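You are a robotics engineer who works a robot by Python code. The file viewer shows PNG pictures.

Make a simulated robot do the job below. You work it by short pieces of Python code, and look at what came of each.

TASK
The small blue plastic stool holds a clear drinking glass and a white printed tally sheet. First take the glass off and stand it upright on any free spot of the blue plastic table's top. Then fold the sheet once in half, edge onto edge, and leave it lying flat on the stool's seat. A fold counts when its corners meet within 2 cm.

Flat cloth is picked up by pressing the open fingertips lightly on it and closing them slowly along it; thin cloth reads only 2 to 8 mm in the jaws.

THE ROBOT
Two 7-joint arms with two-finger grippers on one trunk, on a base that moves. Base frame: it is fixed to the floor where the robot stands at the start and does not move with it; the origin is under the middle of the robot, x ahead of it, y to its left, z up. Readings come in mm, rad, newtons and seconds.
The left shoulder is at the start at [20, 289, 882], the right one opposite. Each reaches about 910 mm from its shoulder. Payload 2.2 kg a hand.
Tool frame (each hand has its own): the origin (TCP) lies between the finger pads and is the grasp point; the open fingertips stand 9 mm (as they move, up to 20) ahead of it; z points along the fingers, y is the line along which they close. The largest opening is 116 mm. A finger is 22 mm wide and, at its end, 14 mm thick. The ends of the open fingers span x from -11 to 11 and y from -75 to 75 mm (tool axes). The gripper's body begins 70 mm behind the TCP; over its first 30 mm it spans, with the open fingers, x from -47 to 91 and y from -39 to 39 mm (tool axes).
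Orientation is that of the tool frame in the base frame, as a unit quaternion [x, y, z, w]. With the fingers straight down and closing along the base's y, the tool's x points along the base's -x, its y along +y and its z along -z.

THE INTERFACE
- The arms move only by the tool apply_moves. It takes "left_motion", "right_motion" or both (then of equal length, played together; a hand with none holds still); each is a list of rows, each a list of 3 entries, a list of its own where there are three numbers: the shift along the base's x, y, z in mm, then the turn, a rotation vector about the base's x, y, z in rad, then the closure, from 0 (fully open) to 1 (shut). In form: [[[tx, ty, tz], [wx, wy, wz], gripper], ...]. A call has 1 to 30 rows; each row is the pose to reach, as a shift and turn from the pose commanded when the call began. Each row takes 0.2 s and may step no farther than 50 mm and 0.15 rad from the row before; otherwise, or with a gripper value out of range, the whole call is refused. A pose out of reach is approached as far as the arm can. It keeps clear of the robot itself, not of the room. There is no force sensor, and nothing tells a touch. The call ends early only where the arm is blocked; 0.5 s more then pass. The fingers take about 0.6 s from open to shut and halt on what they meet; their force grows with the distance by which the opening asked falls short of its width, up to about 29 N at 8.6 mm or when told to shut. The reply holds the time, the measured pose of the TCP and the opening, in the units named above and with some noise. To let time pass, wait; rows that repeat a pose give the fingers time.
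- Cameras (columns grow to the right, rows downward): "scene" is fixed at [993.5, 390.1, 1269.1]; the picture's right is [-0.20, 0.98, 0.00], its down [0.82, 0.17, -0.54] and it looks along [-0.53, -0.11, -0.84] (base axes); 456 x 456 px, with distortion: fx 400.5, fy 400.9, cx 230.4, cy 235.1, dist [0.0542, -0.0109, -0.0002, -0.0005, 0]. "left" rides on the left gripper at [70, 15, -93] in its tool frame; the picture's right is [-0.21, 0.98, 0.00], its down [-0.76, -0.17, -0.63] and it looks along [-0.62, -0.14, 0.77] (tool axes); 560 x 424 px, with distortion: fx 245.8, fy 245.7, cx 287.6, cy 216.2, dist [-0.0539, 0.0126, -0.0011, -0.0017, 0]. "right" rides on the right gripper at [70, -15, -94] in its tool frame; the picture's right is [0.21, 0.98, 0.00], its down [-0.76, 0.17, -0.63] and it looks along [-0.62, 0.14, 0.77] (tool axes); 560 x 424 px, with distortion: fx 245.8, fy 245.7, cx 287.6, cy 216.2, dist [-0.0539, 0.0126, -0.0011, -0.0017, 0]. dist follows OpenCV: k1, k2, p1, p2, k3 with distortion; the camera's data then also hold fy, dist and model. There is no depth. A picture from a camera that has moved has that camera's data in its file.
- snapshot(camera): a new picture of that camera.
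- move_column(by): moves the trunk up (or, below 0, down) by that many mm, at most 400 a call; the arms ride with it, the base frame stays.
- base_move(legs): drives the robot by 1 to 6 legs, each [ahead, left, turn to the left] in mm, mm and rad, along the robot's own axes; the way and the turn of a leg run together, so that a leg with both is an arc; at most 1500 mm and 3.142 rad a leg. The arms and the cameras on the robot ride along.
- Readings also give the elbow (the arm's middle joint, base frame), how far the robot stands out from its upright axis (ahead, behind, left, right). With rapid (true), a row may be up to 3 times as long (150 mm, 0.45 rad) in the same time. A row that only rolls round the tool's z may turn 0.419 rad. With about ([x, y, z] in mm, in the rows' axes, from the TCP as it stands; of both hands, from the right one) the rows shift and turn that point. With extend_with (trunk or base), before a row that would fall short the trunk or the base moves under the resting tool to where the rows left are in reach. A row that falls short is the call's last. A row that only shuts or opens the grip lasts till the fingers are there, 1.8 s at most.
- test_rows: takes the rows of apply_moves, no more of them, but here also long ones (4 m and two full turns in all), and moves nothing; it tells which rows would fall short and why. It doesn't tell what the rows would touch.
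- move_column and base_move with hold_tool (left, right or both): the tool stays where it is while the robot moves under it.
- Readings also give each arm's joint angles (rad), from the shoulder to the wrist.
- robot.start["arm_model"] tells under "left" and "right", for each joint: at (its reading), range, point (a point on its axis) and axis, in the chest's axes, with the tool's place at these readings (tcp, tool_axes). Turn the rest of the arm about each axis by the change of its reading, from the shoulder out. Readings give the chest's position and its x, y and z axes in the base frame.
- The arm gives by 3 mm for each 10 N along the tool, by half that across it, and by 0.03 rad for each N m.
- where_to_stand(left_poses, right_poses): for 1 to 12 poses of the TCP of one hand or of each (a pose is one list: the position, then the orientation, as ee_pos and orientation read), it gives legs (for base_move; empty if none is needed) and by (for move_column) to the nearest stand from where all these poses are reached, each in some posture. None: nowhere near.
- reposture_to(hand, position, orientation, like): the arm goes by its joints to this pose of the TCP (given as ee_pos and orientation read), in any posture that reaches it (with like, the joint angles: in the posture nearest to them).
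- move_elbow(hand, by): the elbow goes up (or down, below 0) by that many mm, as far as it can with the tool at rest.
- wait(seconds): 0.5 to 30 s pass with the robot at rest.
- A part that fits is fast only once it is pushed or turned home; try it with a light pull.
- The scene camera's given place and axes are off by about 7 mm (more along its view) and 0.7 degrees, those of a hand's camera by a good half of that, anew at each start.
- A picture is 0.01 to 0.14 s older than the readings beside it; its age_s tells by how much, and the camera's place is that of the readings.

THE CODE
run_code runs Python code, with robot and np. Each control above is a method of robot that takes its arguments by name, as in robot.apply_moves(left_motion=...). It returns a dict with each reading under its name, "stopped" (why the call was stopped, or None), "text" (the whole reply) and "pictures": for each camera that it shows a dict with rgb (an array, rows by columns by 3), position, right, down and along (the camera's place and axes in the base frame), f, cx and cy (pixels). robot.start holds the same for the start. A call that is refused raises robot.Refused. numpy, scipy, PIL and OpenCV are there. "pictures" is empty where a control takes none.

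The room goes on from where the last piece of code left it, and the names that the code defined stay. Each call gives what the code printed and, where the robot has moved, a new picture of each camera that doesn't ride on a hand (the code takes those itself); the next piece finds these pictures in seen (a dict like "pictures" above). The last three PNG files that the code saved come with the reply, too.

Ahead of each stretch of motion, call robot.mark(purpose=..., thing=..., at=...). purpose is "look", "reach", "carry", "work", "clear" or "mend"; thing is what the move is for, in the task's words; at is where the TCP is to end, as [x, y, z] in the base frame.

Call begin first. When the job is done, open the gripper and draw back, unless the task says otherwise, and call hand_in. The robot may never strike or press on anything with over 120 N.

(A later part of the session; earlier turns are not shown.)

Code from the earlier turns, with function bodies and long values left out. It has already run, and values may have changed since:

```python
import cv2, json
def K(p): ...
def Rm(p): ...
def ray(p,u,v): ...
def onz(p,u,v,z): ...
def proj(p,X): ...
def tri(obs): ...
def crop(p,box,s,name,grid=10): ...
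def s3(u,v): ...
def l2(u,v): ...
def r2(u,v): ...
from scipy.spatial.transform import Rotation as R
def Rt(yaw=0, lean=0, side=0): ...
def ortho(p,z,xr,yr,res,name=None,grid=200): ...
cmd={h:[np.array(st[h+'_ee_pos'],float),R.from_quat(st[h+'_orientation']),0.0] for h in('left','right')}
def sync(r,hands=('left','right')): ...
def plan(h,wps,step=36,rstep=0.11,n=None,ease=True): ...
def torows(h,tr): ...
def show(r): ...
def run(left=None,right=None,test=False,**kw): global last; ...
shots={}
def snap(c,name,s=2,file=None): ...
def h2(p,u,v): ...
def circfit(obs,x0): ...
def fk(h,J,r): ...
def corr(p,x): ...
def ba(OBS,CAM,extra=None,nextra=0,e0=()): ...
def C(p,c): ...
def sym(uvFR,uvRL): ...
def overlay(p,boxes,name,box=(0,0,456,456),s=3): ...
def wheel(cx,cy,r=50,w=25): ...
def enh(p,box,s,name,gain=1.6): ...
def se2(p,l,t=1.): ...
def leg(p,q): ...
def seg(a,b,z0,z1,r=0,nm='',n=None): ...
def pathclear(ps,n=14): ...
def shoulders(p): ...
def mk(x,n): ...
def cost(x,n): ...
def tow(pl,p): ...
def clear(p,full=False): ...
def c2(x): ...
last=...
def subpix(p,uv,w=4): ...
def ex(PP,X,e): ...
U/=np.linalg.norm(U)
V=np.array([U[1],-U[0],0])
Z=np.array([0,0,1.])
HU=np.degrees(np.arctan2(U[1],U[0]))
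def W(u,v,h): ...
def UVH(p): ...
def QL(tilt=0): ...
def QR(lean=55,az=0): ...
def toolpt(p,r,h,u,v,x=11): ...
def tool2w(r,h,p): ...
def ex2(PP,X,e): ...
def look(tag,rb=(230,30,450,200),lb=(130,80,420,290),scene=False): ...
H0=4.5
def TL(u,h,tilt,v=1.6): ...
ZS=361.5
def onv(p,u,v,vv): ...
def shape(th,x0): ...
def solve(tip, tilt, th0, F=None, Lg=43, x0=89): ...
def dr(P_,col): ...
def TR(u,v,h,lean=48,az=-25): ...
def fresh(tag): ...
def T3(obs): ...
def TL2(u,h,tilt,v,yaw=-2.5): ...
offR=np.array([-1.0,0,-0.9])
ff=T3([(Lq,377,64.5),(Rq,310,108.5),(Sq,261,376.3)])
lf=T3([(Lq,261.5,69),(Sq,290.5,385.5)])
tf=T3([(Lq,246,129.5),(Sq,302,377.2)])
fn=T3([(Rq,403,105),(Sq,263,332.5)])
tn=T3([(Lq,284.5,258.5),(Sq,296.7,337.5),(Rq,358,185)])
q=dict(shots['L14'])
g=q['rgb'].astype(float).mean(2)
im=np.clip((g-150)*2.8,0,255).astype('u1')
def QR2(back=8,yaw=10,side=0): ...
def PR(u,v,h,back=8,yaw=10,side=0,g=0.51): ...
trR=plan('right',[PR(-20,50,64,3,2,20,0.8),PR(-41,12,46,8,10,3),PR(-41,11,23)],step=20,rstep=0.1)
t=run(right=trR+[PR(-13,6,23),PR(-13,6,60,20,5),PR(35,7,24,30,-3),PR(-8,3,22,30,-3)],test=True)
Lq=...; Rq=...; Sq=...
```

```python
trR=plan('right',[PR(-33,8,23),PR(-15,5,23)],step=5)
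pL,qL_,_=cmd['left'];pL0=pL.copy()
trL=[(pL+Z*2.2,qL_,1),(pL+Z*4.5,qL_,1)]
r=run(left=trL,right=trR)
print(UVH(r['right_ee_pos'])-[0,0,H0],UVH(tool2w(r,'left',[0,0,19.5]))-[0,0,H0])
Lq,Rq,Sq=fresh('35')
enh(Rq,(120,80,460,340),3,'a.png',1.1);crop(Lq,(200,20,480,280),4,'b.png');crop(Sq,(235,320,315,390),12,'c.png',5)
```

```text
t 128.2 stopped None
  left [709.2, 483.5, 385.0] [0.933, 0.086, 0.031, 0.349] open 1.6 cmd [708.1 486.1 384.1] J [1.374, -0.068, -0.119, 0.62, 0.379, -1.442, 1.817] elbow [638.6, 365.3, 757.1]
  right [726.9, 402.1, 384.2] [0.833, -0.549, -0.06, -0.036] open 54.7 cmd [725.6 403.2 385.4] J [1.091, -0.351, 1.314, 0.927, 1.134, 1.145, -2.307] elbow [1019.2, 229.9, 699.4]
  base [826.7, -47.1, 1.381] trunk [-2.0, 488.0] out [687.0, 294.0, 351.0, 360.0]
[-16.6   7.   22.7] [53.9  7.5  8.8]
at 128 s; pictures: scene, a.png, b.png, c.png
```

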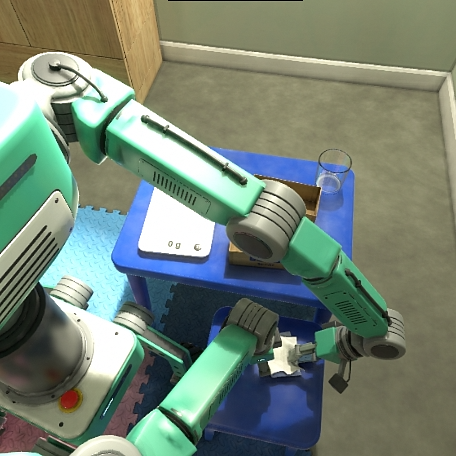

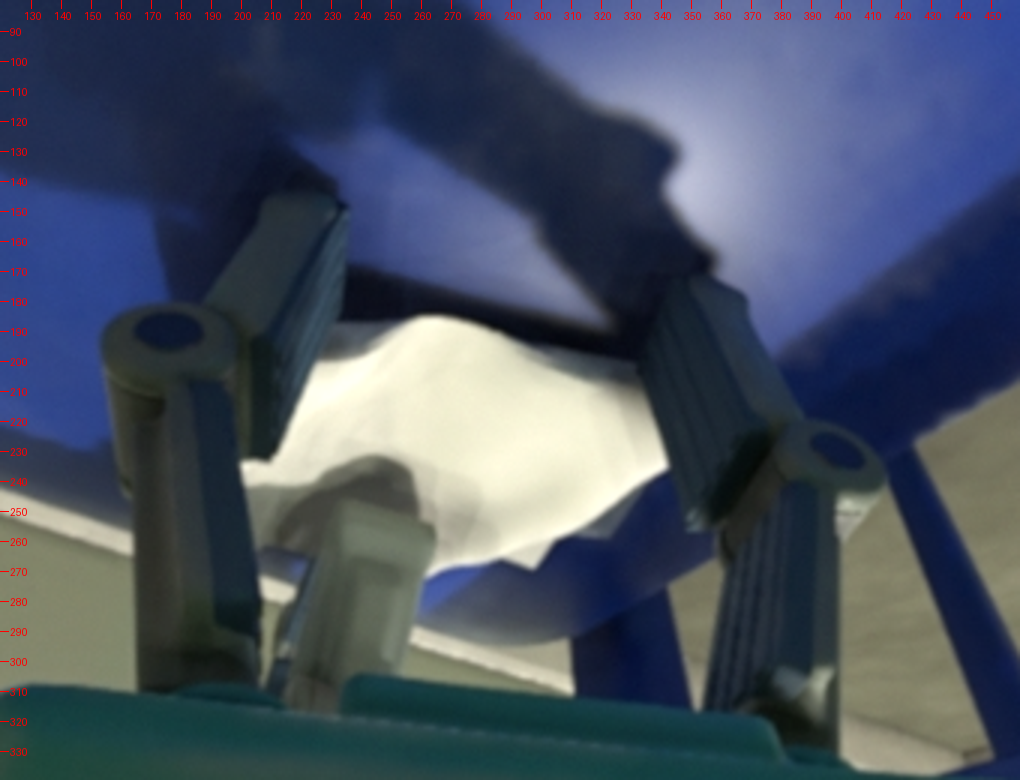

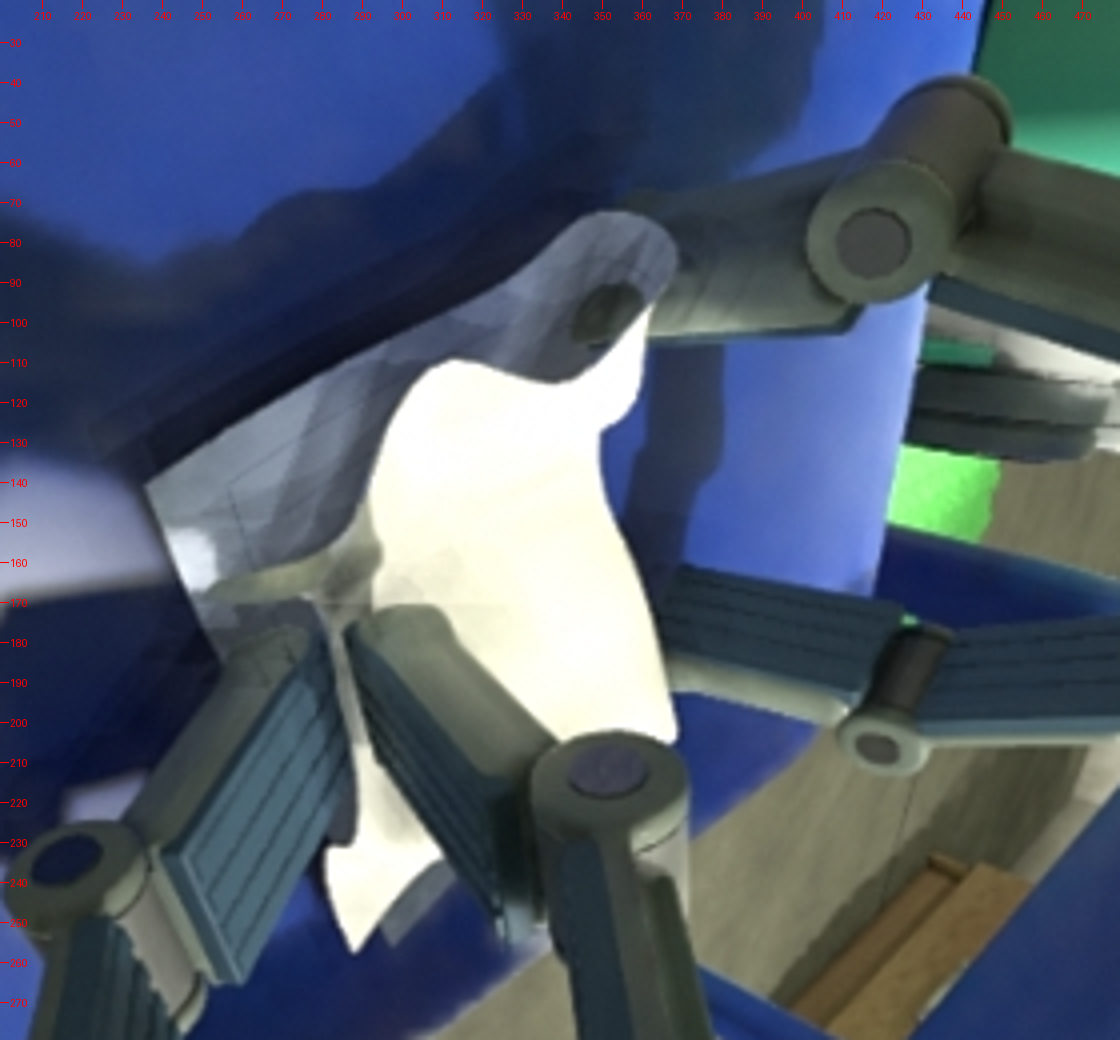

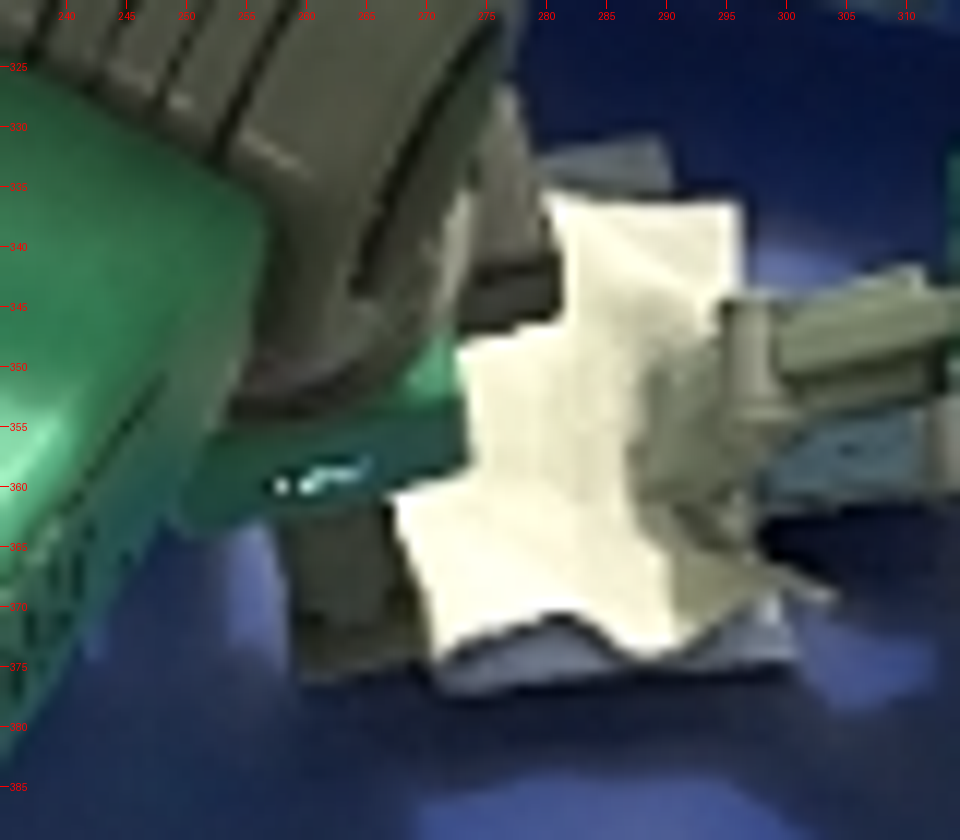

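```python
print('low far',T3([(Lq,235.5,141),(Sq,301,374.5)]),'low near',T3([(Lq,297.5,256),(Sq,289,330.5)]),'top far',T3([(Lq,248,168),(Sq,304,369.3)]),'top near',T3([(Lq,287.5,258),(Sq,296,336.3)]))
trR=plan('right',[PR(-13,5,23,8,0)],step=3,rstep=0.045)
r=run(right=trR)
print(UVH(r['right_ee_pos'])-[0,0,H0],UVH(tool2w(r,'left',[0,0,19.5]))-[0,0,H0])
Lq,Rq,Sq=fresh('36')
enh(Rq,(120,80,460,340),3,'a.png',1.1);crop(Lq,(200,20,480,280),4,'b.png');crop(Sq,(235,320,315,390),12,'c.png',5)
```

```text
low far (array([71.6, 45.6,  7.1]), [0.9, 0.9]) low near (array([ 56.9, -55.8,  -0.8]), [1.0, 1.0]) top far (array([77.1, 38.5, 21.1]), [0.8, 0.8]) top near (array([ 69.8, -38.1,   8.9]), [0.5, 0.5])
time: 131.6
left_ee_pos: [709.1, 483.8, 385.5]
left_orientation: [0.933, 0.086, 0.031, 0.349]
left_opening: 1.6
left_joint angles: [1.374, -0.068, -0.119, 0.618, 0.377, -1.443, 1.817]
left_elbow: [638.6, 365.3, 757.1]
right_ee_pos: [726.6, 402.6, 383.7]
right_orientation: [0.83, -0.553, -0.06, -0.038]
right_opening: 54.7
right_joint angles: [1.089, -0.353, 1.312, 0.92, 1.134, 1.145, -2.3]
right_elbow: [1021.4, 230.6, 698.1]
right hand out of reach, approached as far as the arm can: row 3 (row 3: the arm would meet the robot's body; short by 1.0 mm and 0.087 rad)
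right joints allow a turn about the tool's z of: [0.175, -0.175]
trunk travel left (down, up): [-2.0, 488.0]
robot x, y, heading: [826.7, -47.2, 1.381]
stands out: [687.0, 294.0, 351.0, 361.0]
chest position: [828.7, -44.2, 867.9]
chest axes: [[0.1891, 0.9819, -0.0047], [-0.982, 0.1891, -0.002], [-0.0011, 0.005, 1.0]]
t 131.6 stopped None
  left [709.1, 483.8, 385.5] [0.933, 0.086, 0.031, 0.349] open 1.6 cmd [708.1 486.1 384.1] J [1.374, -0.068, -0.119, 0.618, 0.377, -1.443, 1.817] elbow [638.6, 365.3, 757.1]
  right [726.6, 402.6, 383.7] [0.83, -0.553, -0.06, -0.038] open 54.7 cmd [726.6 402.6 383.7] J [1.089, -0.353, 1.312, 0.92, 1.134, 1.145, -2.3] elbow [1021.4, 230.6, 698.1]
  base [826.7, -47.2, 1.381] trunk [-2.0, 488.0] out [687.0, 294.0, 351.0, 361.0]
[-16.1   6.8  22.2] [54.2  7.5  9.3]
at 132 s; pictures: scene, a.png, b.png, c.png
```

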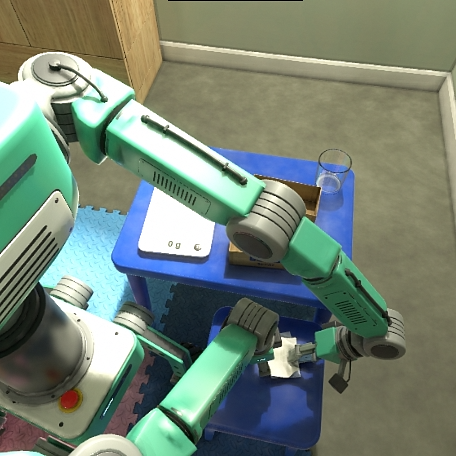

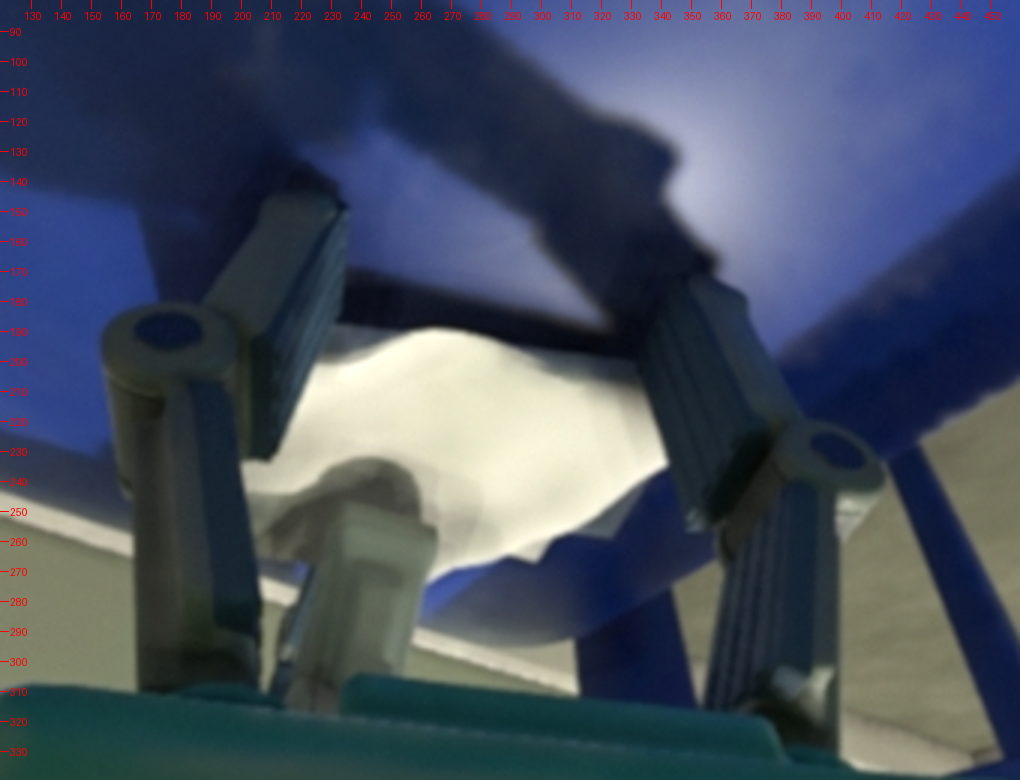

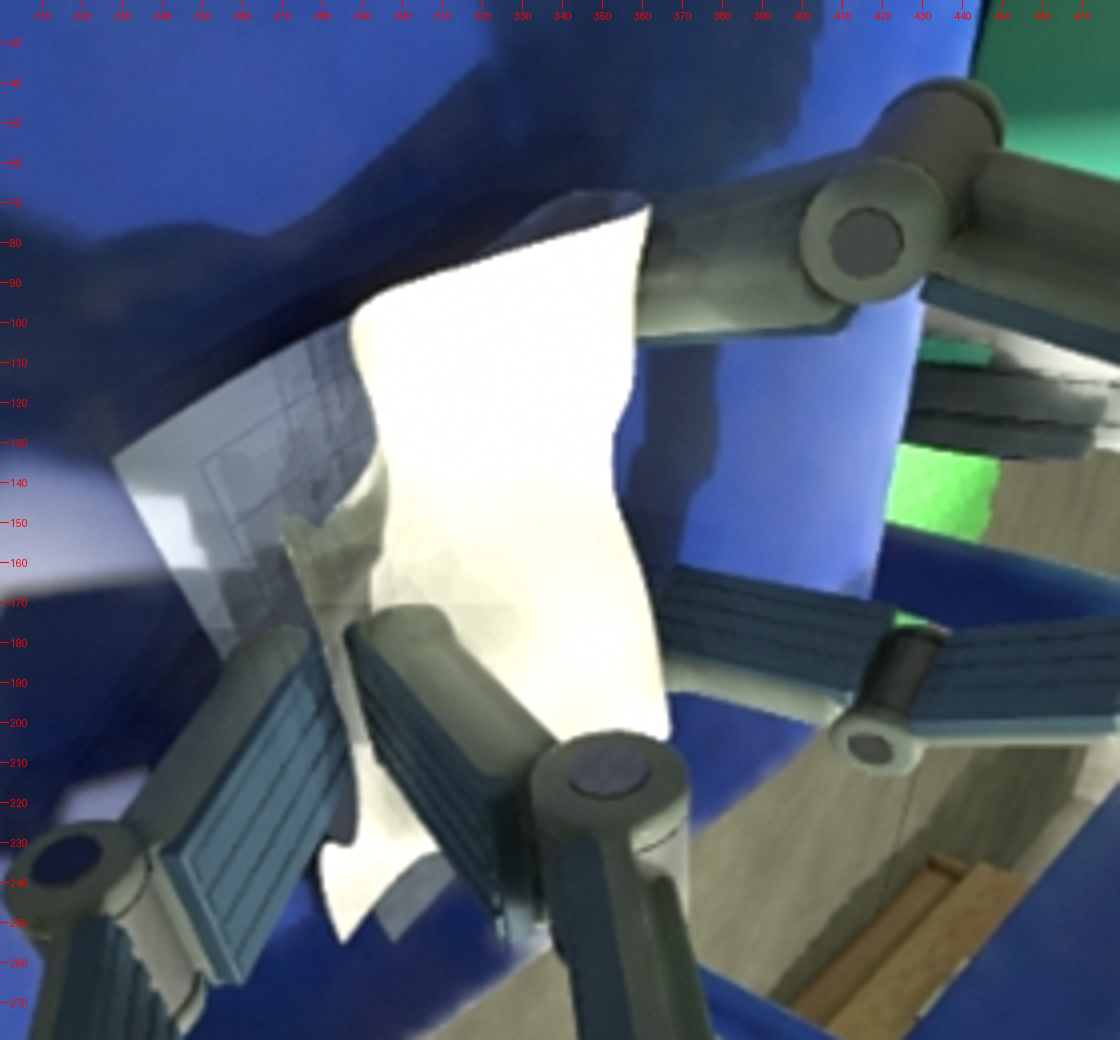

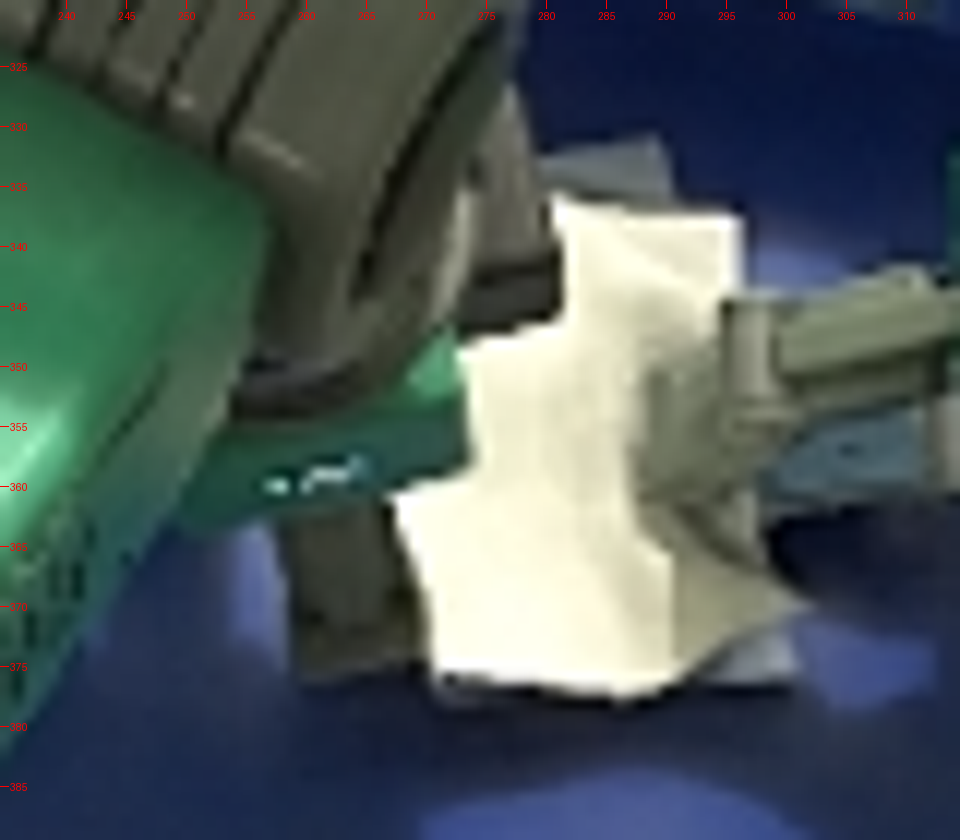

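```python
offR=np.zeros(3)
for back in (12,16,22,30):
    for yaw in (4,0,-4):
        hh=19.5*np.cos(np.radians(back))+11*np.sin(np.radians(back))+1.5
        tr=plan('right',[PR(-13,5,hh,back,yaw)],step=3,rstep=0.045)
        print(back,yaw,robot.test_rows(right_motion=torows('right',tr))['text'][:150])
```

```text
12 4 every row is in reach
12 0 every row is in reach
12 -4 right hand would fall short: row 7, 8 (row 7: the arm would meet the robot's body; short by 1.0 mm and 0.07 rad; no clear posture reaches the last pos
16 4 every row is in reach
16 0 every row is in reach
16 -4 every row is in reach
22 4 every row is in reach
22 0 every row is in reach
22 -4 every row is in reach
30 4 every row is in reach
30 0 every row is in reach
30 -4 every row is in reach
at 135 s; pictures: scene
```

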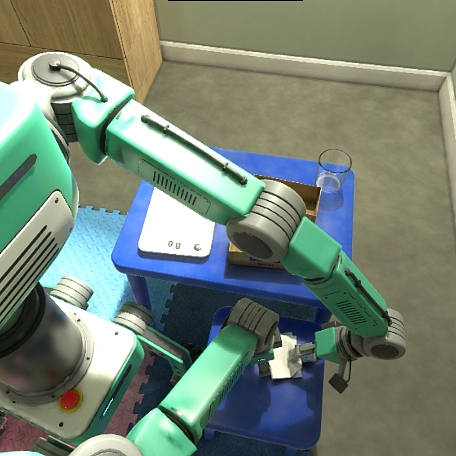

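```python
tr=plan('right',[PR(-15,5.5,24,18,0)],step=3,rstep=0.06)
t=run(right=tr,test=True)
if 'every row' in t['text']:
    r=run(right=tr)
    print(UVH(r['right_ee_pos'])-[0,0,H0],UVH(tool2w(r,'left',[0,0,19.5]))-[0,0,H0])
    Lq,Rq,Sq=fresh('37')
    enh(Rq,(120,80,460,340),3,'a.png',1.1);crop(Lq,(200,20,480,280),4,'b.png');crop(Sq,(235,320,315,390),12,'c.png',5)
```

```text
6 rows: every row is in reach
t 139.5 stopped None
  left [708.5, 485.5, 385.3] [0.933, 0.086, 0.031, 0.349] open 1.4 cmd [708.1 486.1 384.1] J [1.374, -0.066, -0.119, 0.614, 0.377, -1.445, 1.817] elbow [636.1, 365.7, 756.2]
  right [725.3, 402.8, 386.0] [0.774, -0.614, -0.122, -0.096] open 54.7 cmd [725.1 403.3 385.5] J [1.101, -0.307, 1.251, 1.082, 0.92, 1.1, -1.915] elbow [1038.9, 234.7, 701.1]
  base [826.7, -47.2, 1.381] trunk [-3.0, 487.0] out [688.0, 294.0, 351.0, 359.0]
[-15.6   5.6  24.5] [56.   7.3  9.1]
at 140 s; pictures: scene, a.png, b.png, c.png
```

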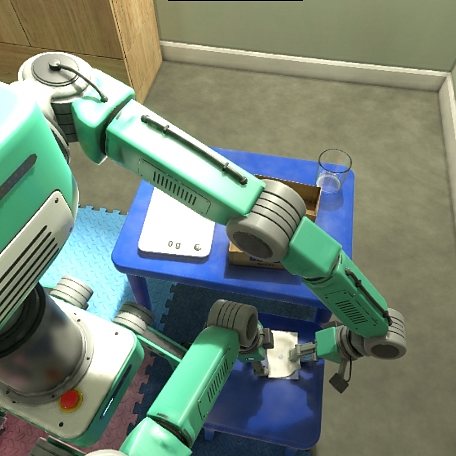

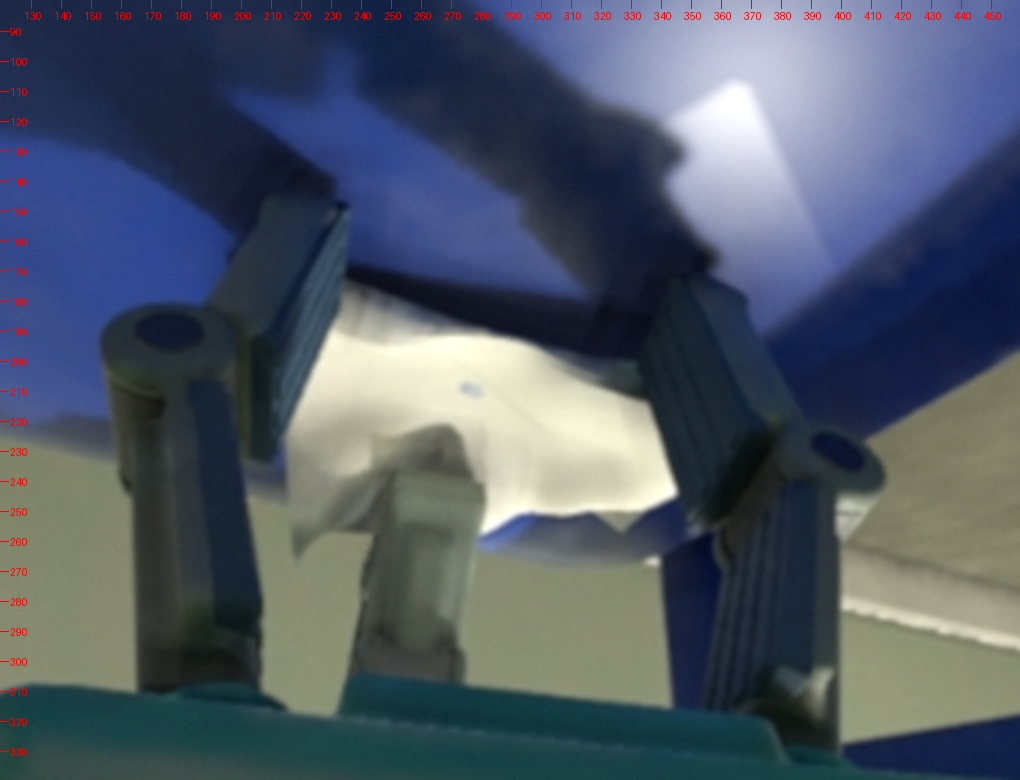

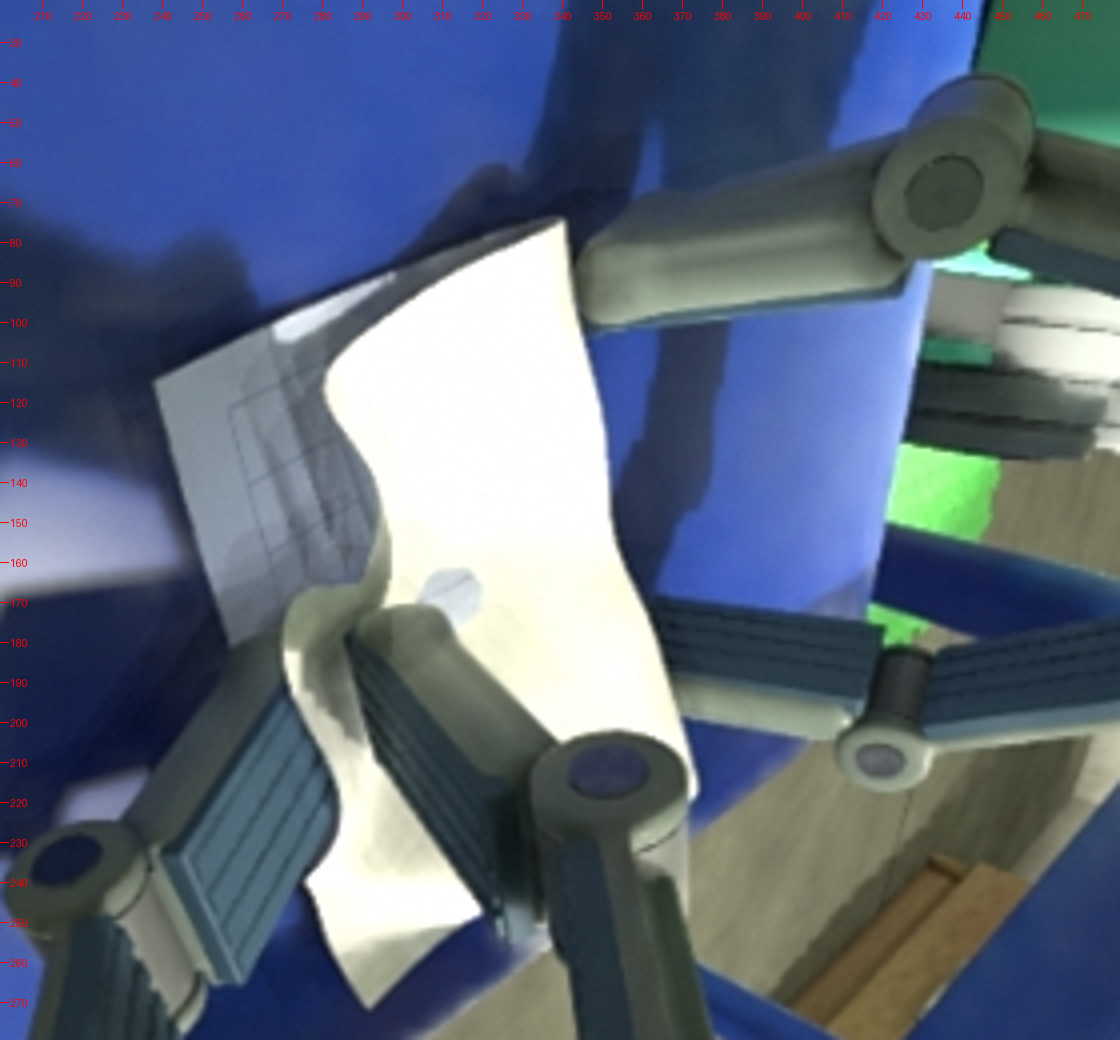

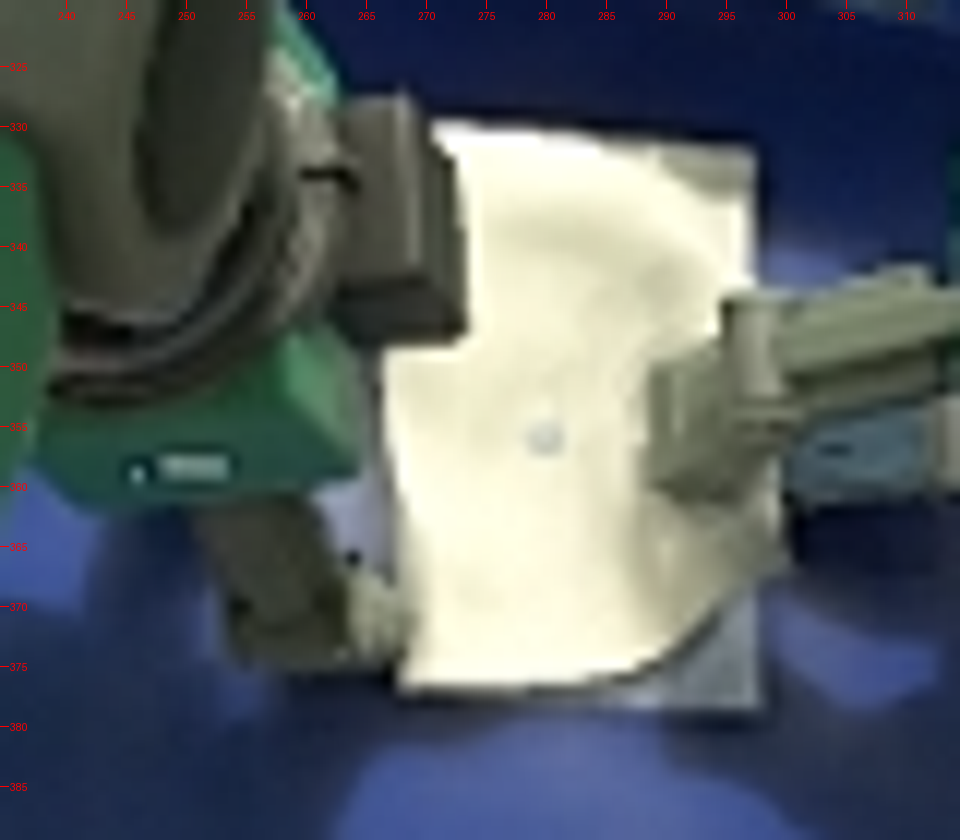

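```python
pL,qL_,_=cmd['left'];ax=-qL_.apply([0,0,1])
trL=[(pL+Z*0.5,qL_,0.93),(pL+ax*4+Z*0.5,qL_,0.85),(pL+ax*9+Z*0.5,qL_,0.77),(pL+ax*14+Z*0.5,qL_,0.69),(pL+ax*15+U*1+Z*0.5,qL_,0.69)]
robot.mark(purpose='mend',thing='tally sheet',at=[float(x) for x in W(45,0,27)])
r=run(left=trL)
robot.wait(seconds=1.0)
Lq,Rq,Sq=fresh('38')
enh(Rq,(120,80,460,340),3,'a.png',1.1);crop(Lq,(160,20,440,280),4,'b.png');crop(Sq,(245,320,325,390),12,'c.png',5)
```

```text
t 141.8 stopped None
  left [705.2, 495.7, 396.1] [0.932, 0.088, 0.033, 0.349] open 34.2 cmd [706.1 496.8 395.9] J [1.368, -0.056, -0.12, 0.56, 0.375, -1.496, 1.826] elbow [632.0, 367.2, 754.3]
  right [725.1, 403.1, 385.7] [0.774, -0.614, -0.121, -0.097] open 54.7 cmd [725.1 403.3 385.5] J [1.101, -0.309, 1.251, 1.079, 0.922, 1.1, -1.918] elbow [1038.9, 234.7, 701.1]
  base [826.7, -47.2, 1.381] trunk [-3.0, 487.0] out [698.0, 294.0, 351.0, 359.0]
at 143 s; pictures: scene, a.png, b.png, c.png
```

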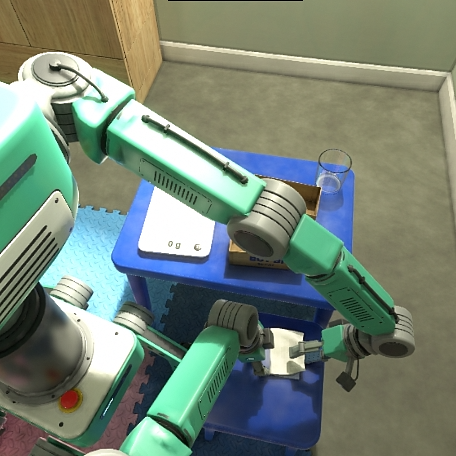

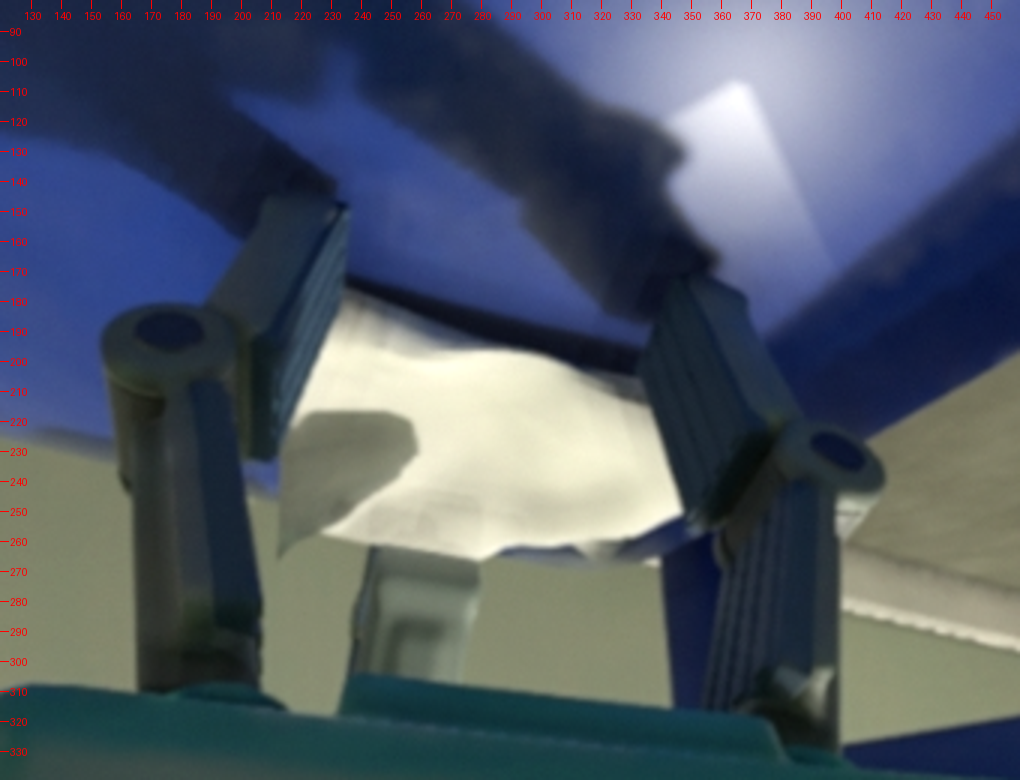

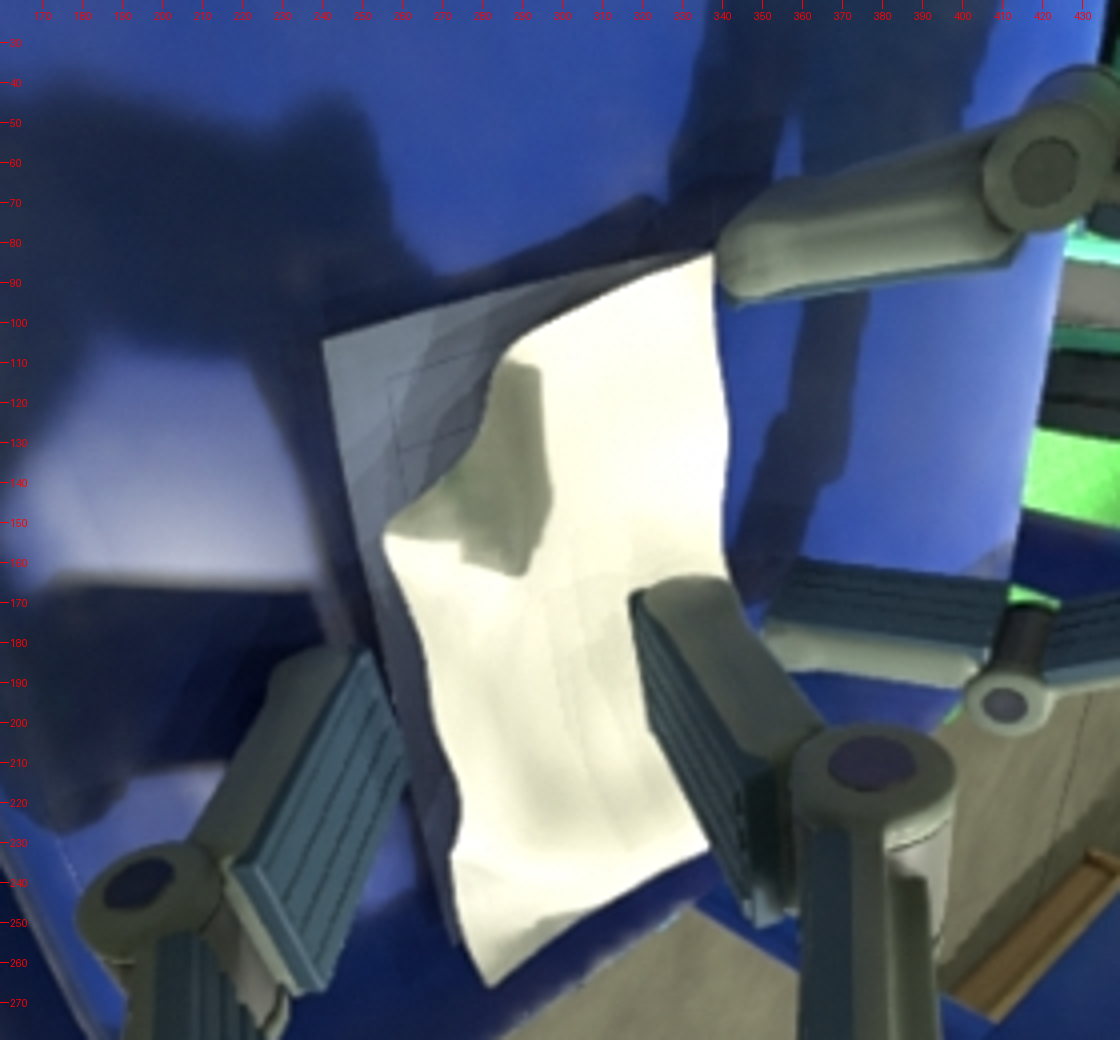

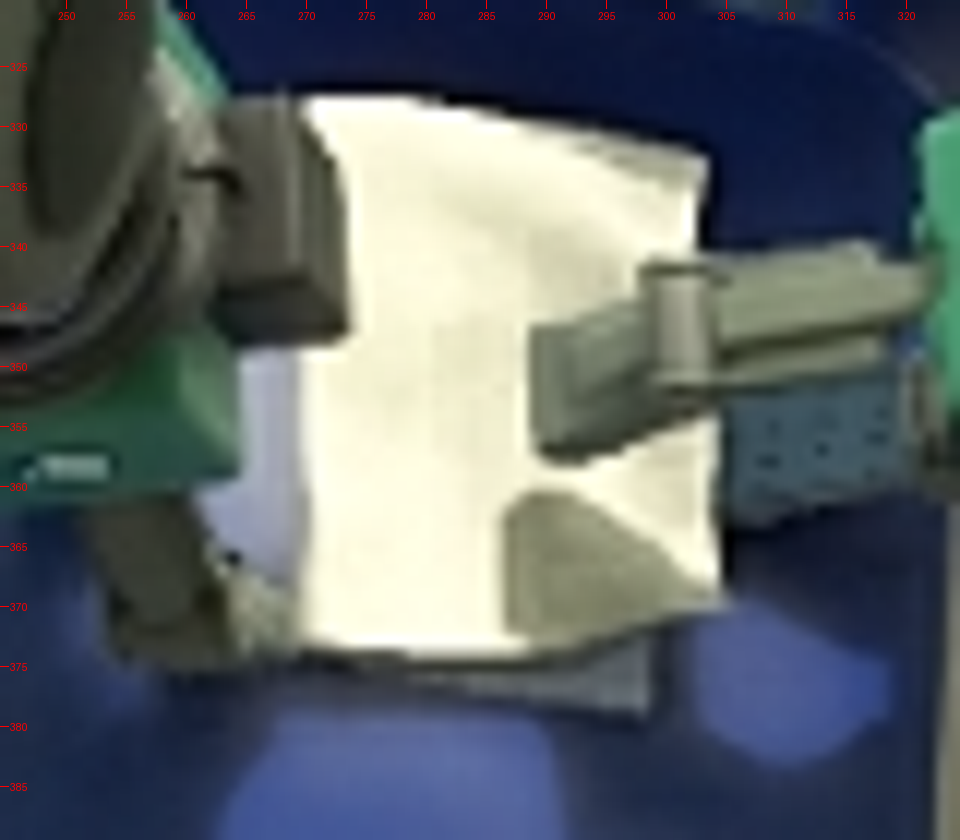

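```python
Lq,Rq,Sq=fresh('39')
lf=T3([(Lq,240,104.5),(Sq,298.7,379)]);tf=T3([(Lq,255,154),(Sq,305,369.7),(Rq,212,265)]);tn=T3([(Lq,282,267),(Sq,303.5,332.7)]);ff=T3([(Lq,338,82),(Sq,269.3,373.3)])
print('low far',lf,'top far',tf,'top near',tn,'fold far',ff,'low near',UVH(onz(Lq,274,256,ZS)),UVH(onz(Lq,274,256,ZS-2)),'fold near',UVH(onz(Sq,269.5,327.5,ZS+12)))
print('low edge',[UVH(onz(Lq,*uv,ZS-1)) for uv in [(247,143),(253,180),(262,220)]])
print(np.linalg.norm(lf[0]-tf[0]),np.linalg.norm(lf[0]-ff[0]),np.linalg.norm(tf[0]-ff[0]))
enh(Lq,(220,70,370,280),5,'a.png',1.0);enh(Rq,(195,150,370,290),6,'b.png',1.0)
q=dict(Lq);q['rgb']=(255*(Lq['rgb']/255.)**0.5).astype('u1');crop(q,(220,70,370,280),5,'c.png')
```

```text
low far (array([66.2, 54.7,  1.4]), [0.1, 0.1]) top far (array([79.2, 42.3, 27. ]), [2.6, 1.6, 2.6]) top near (array([ 86.3, -43.4,  17.4]), [0.5, 0.5]) fold far (array([ 2. , 43.9,  9.2]), [0.0, 0.0]) low near [ 82.1 -49.9   4.5] [ 81.3 -52.2   2.5] fold near [  9.4 -58.3  16.5]
low edge [array([69.1, 34.7,  3.5]), array([74.1, 13.2,  3.5]), array([ 79. , -15.8,   3.5])]
31.27491007181316 65.56767496259114 79.24165571213162
at 143 s; pictures: a.png, b.png, c.png
```

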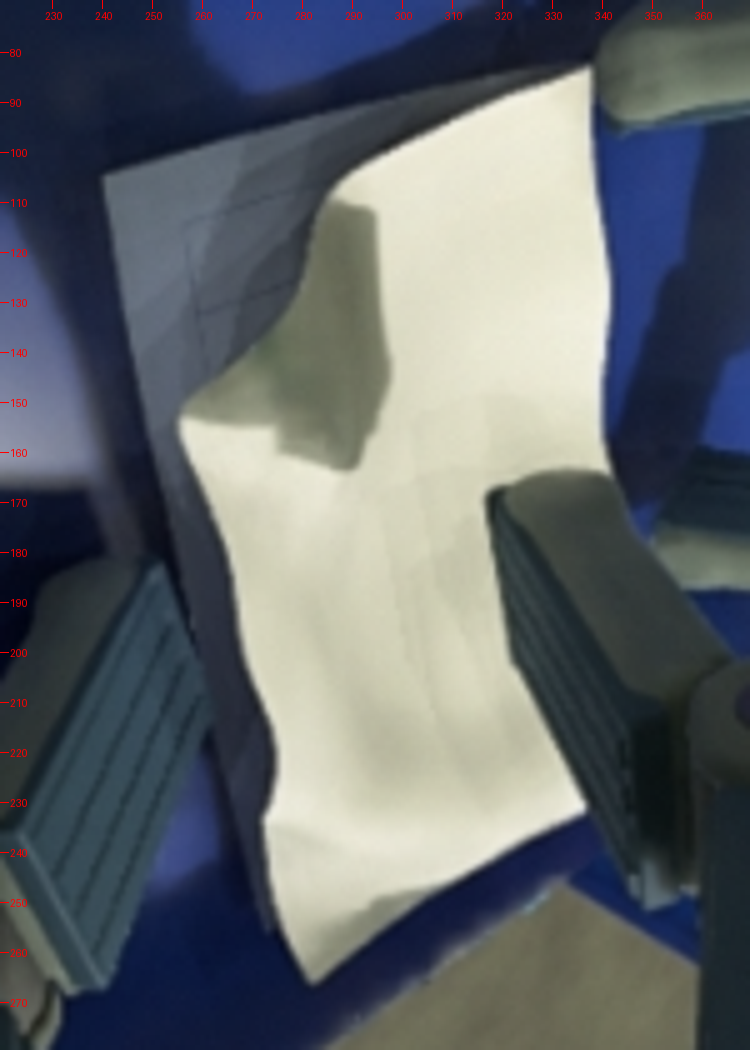

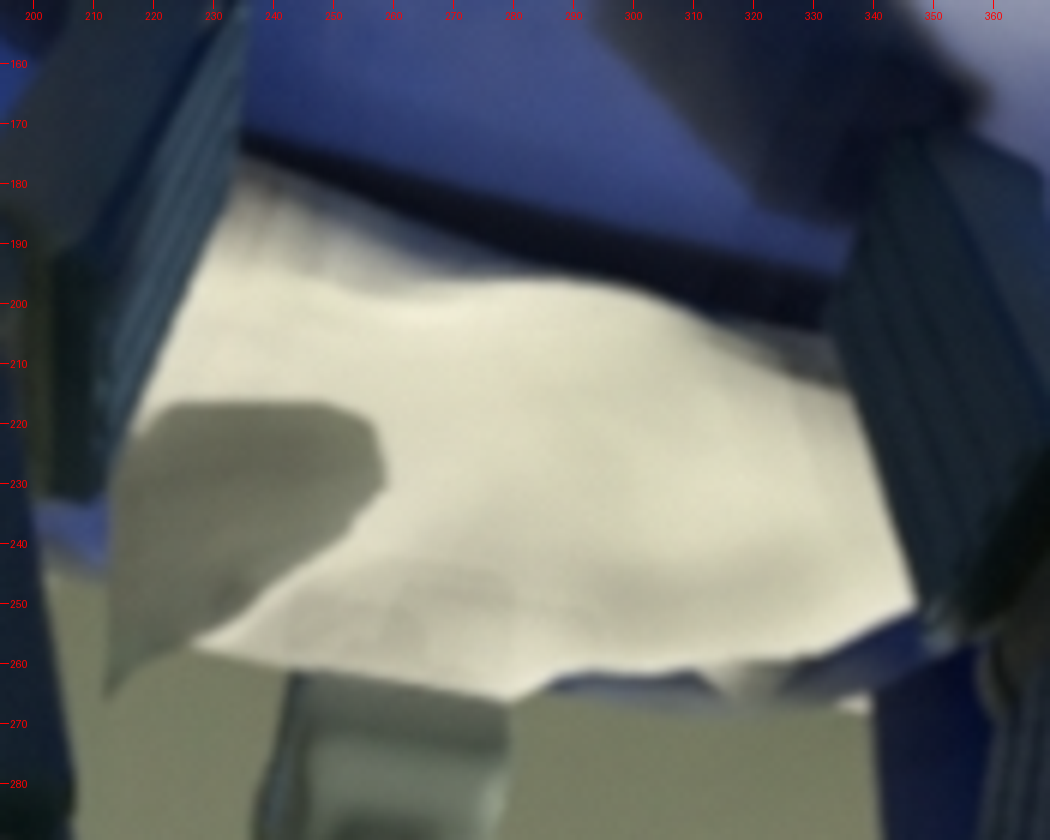

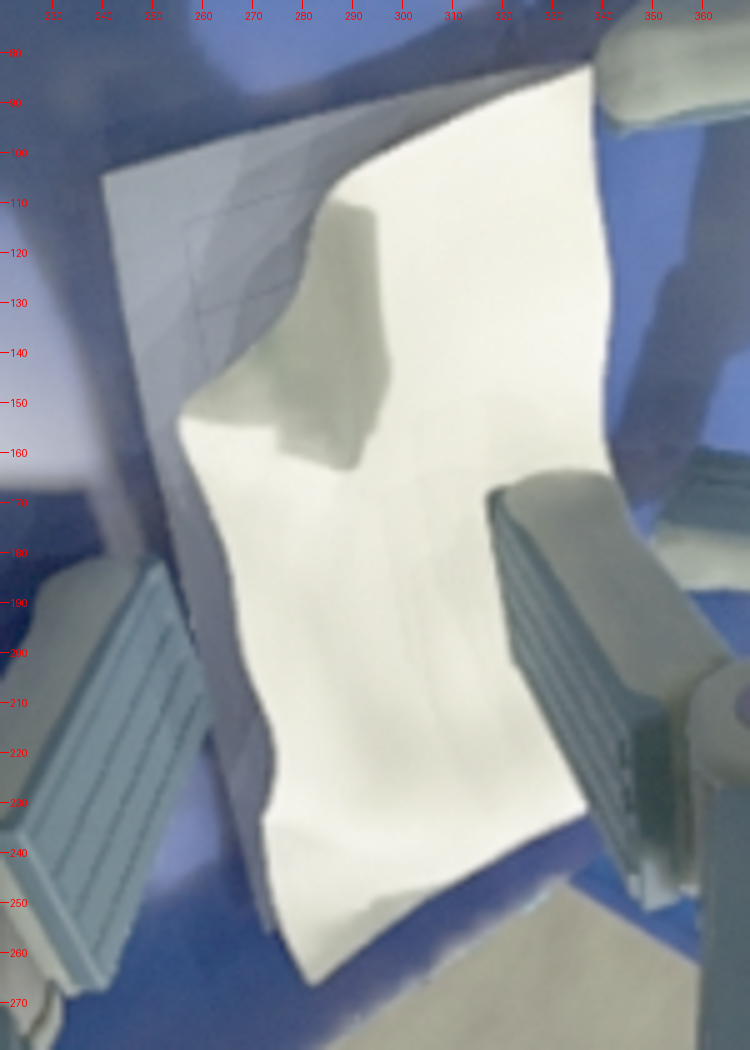

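```python
offL=np.array(last['left_ee_pos'])-cmd['left'][0];print(offL);offL=np.array([-0.3,-1.3,0.6])
def gval(w): return float(np.clip((113.3-w)/114.4,0,1))
def ext(w): return np.interp(w,[0,20,35,55,70,90,114],[18.3,19.3,19.6,18.9,17.3,14,9])
def PL(u,v,h,w,lean=38,yaw=0):
    # (u,v,h): middle between the two fingertips' lowest points
    q=R.from_rotvec(Z*np.radians(yaw))*R.from_rotvec(V*np.radians(-lean))*Rt(HU)
    return (W(u,v,H0+h)-q.apply([-10.5,0,ext(w)-0.5])-offL,q,gval(w))
pL,qL_,_=cmd['left']
trL=plan('left',[(pL+ax*28,R.from_rotvec(ax*np.radians(-14))*qL_,0.7),PL(64,-1,38,26,38,-2)],step=16,rstep=0.14)
t=run(left=trL+[PL(62,-1,0,26,38,-2),PL(62,-1,0,62,38,-2),PL(44,4,0,62,38,-9)],test=True)
if 'every row' in t['text']:
    r=run(left=trL)
    Lq,Rq,Sq=fresh('40')
    enh(Rq,(120,80,460,340),3,'a.png',1.1);crop(Lq,(120,20,480,300),3,'b.png');crop(Sq,(245,320,325,390),12,'c.png',5)
```

```text
[-0.89985239 -1.05774085  0.17119539]
18 rows: every row is in reach
t 146.2 stopped None
  left [700.7, 482.0, 421.5] [0.73, -0.6, 0.254, 0.206] open 26.0 cmd [700.5 483.4 420.3] J [1.566, 0.028, 0.106, 0.918, 0.14, -1.269, 0.307] elbow [609.8, 382.7, 824.4]
  right [725.2, 403.2, 385.8] [0.774, -0.614, -0.121, -0.097] open 54.7 cmd [725.1 403.3 385.5] J [1.101, -0.309, 1.251, 1.079, 0.92, 1.1, -1.918] elbow [1038.9, 234.7, 701.1]
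  base [826.7, -47.2, 1.381] trunk [-3.0, 487.0] out [673.0, 294.0, 352.0, 359.0]
at 146 s; pictures: scene, a.png, b.png, c.png
```

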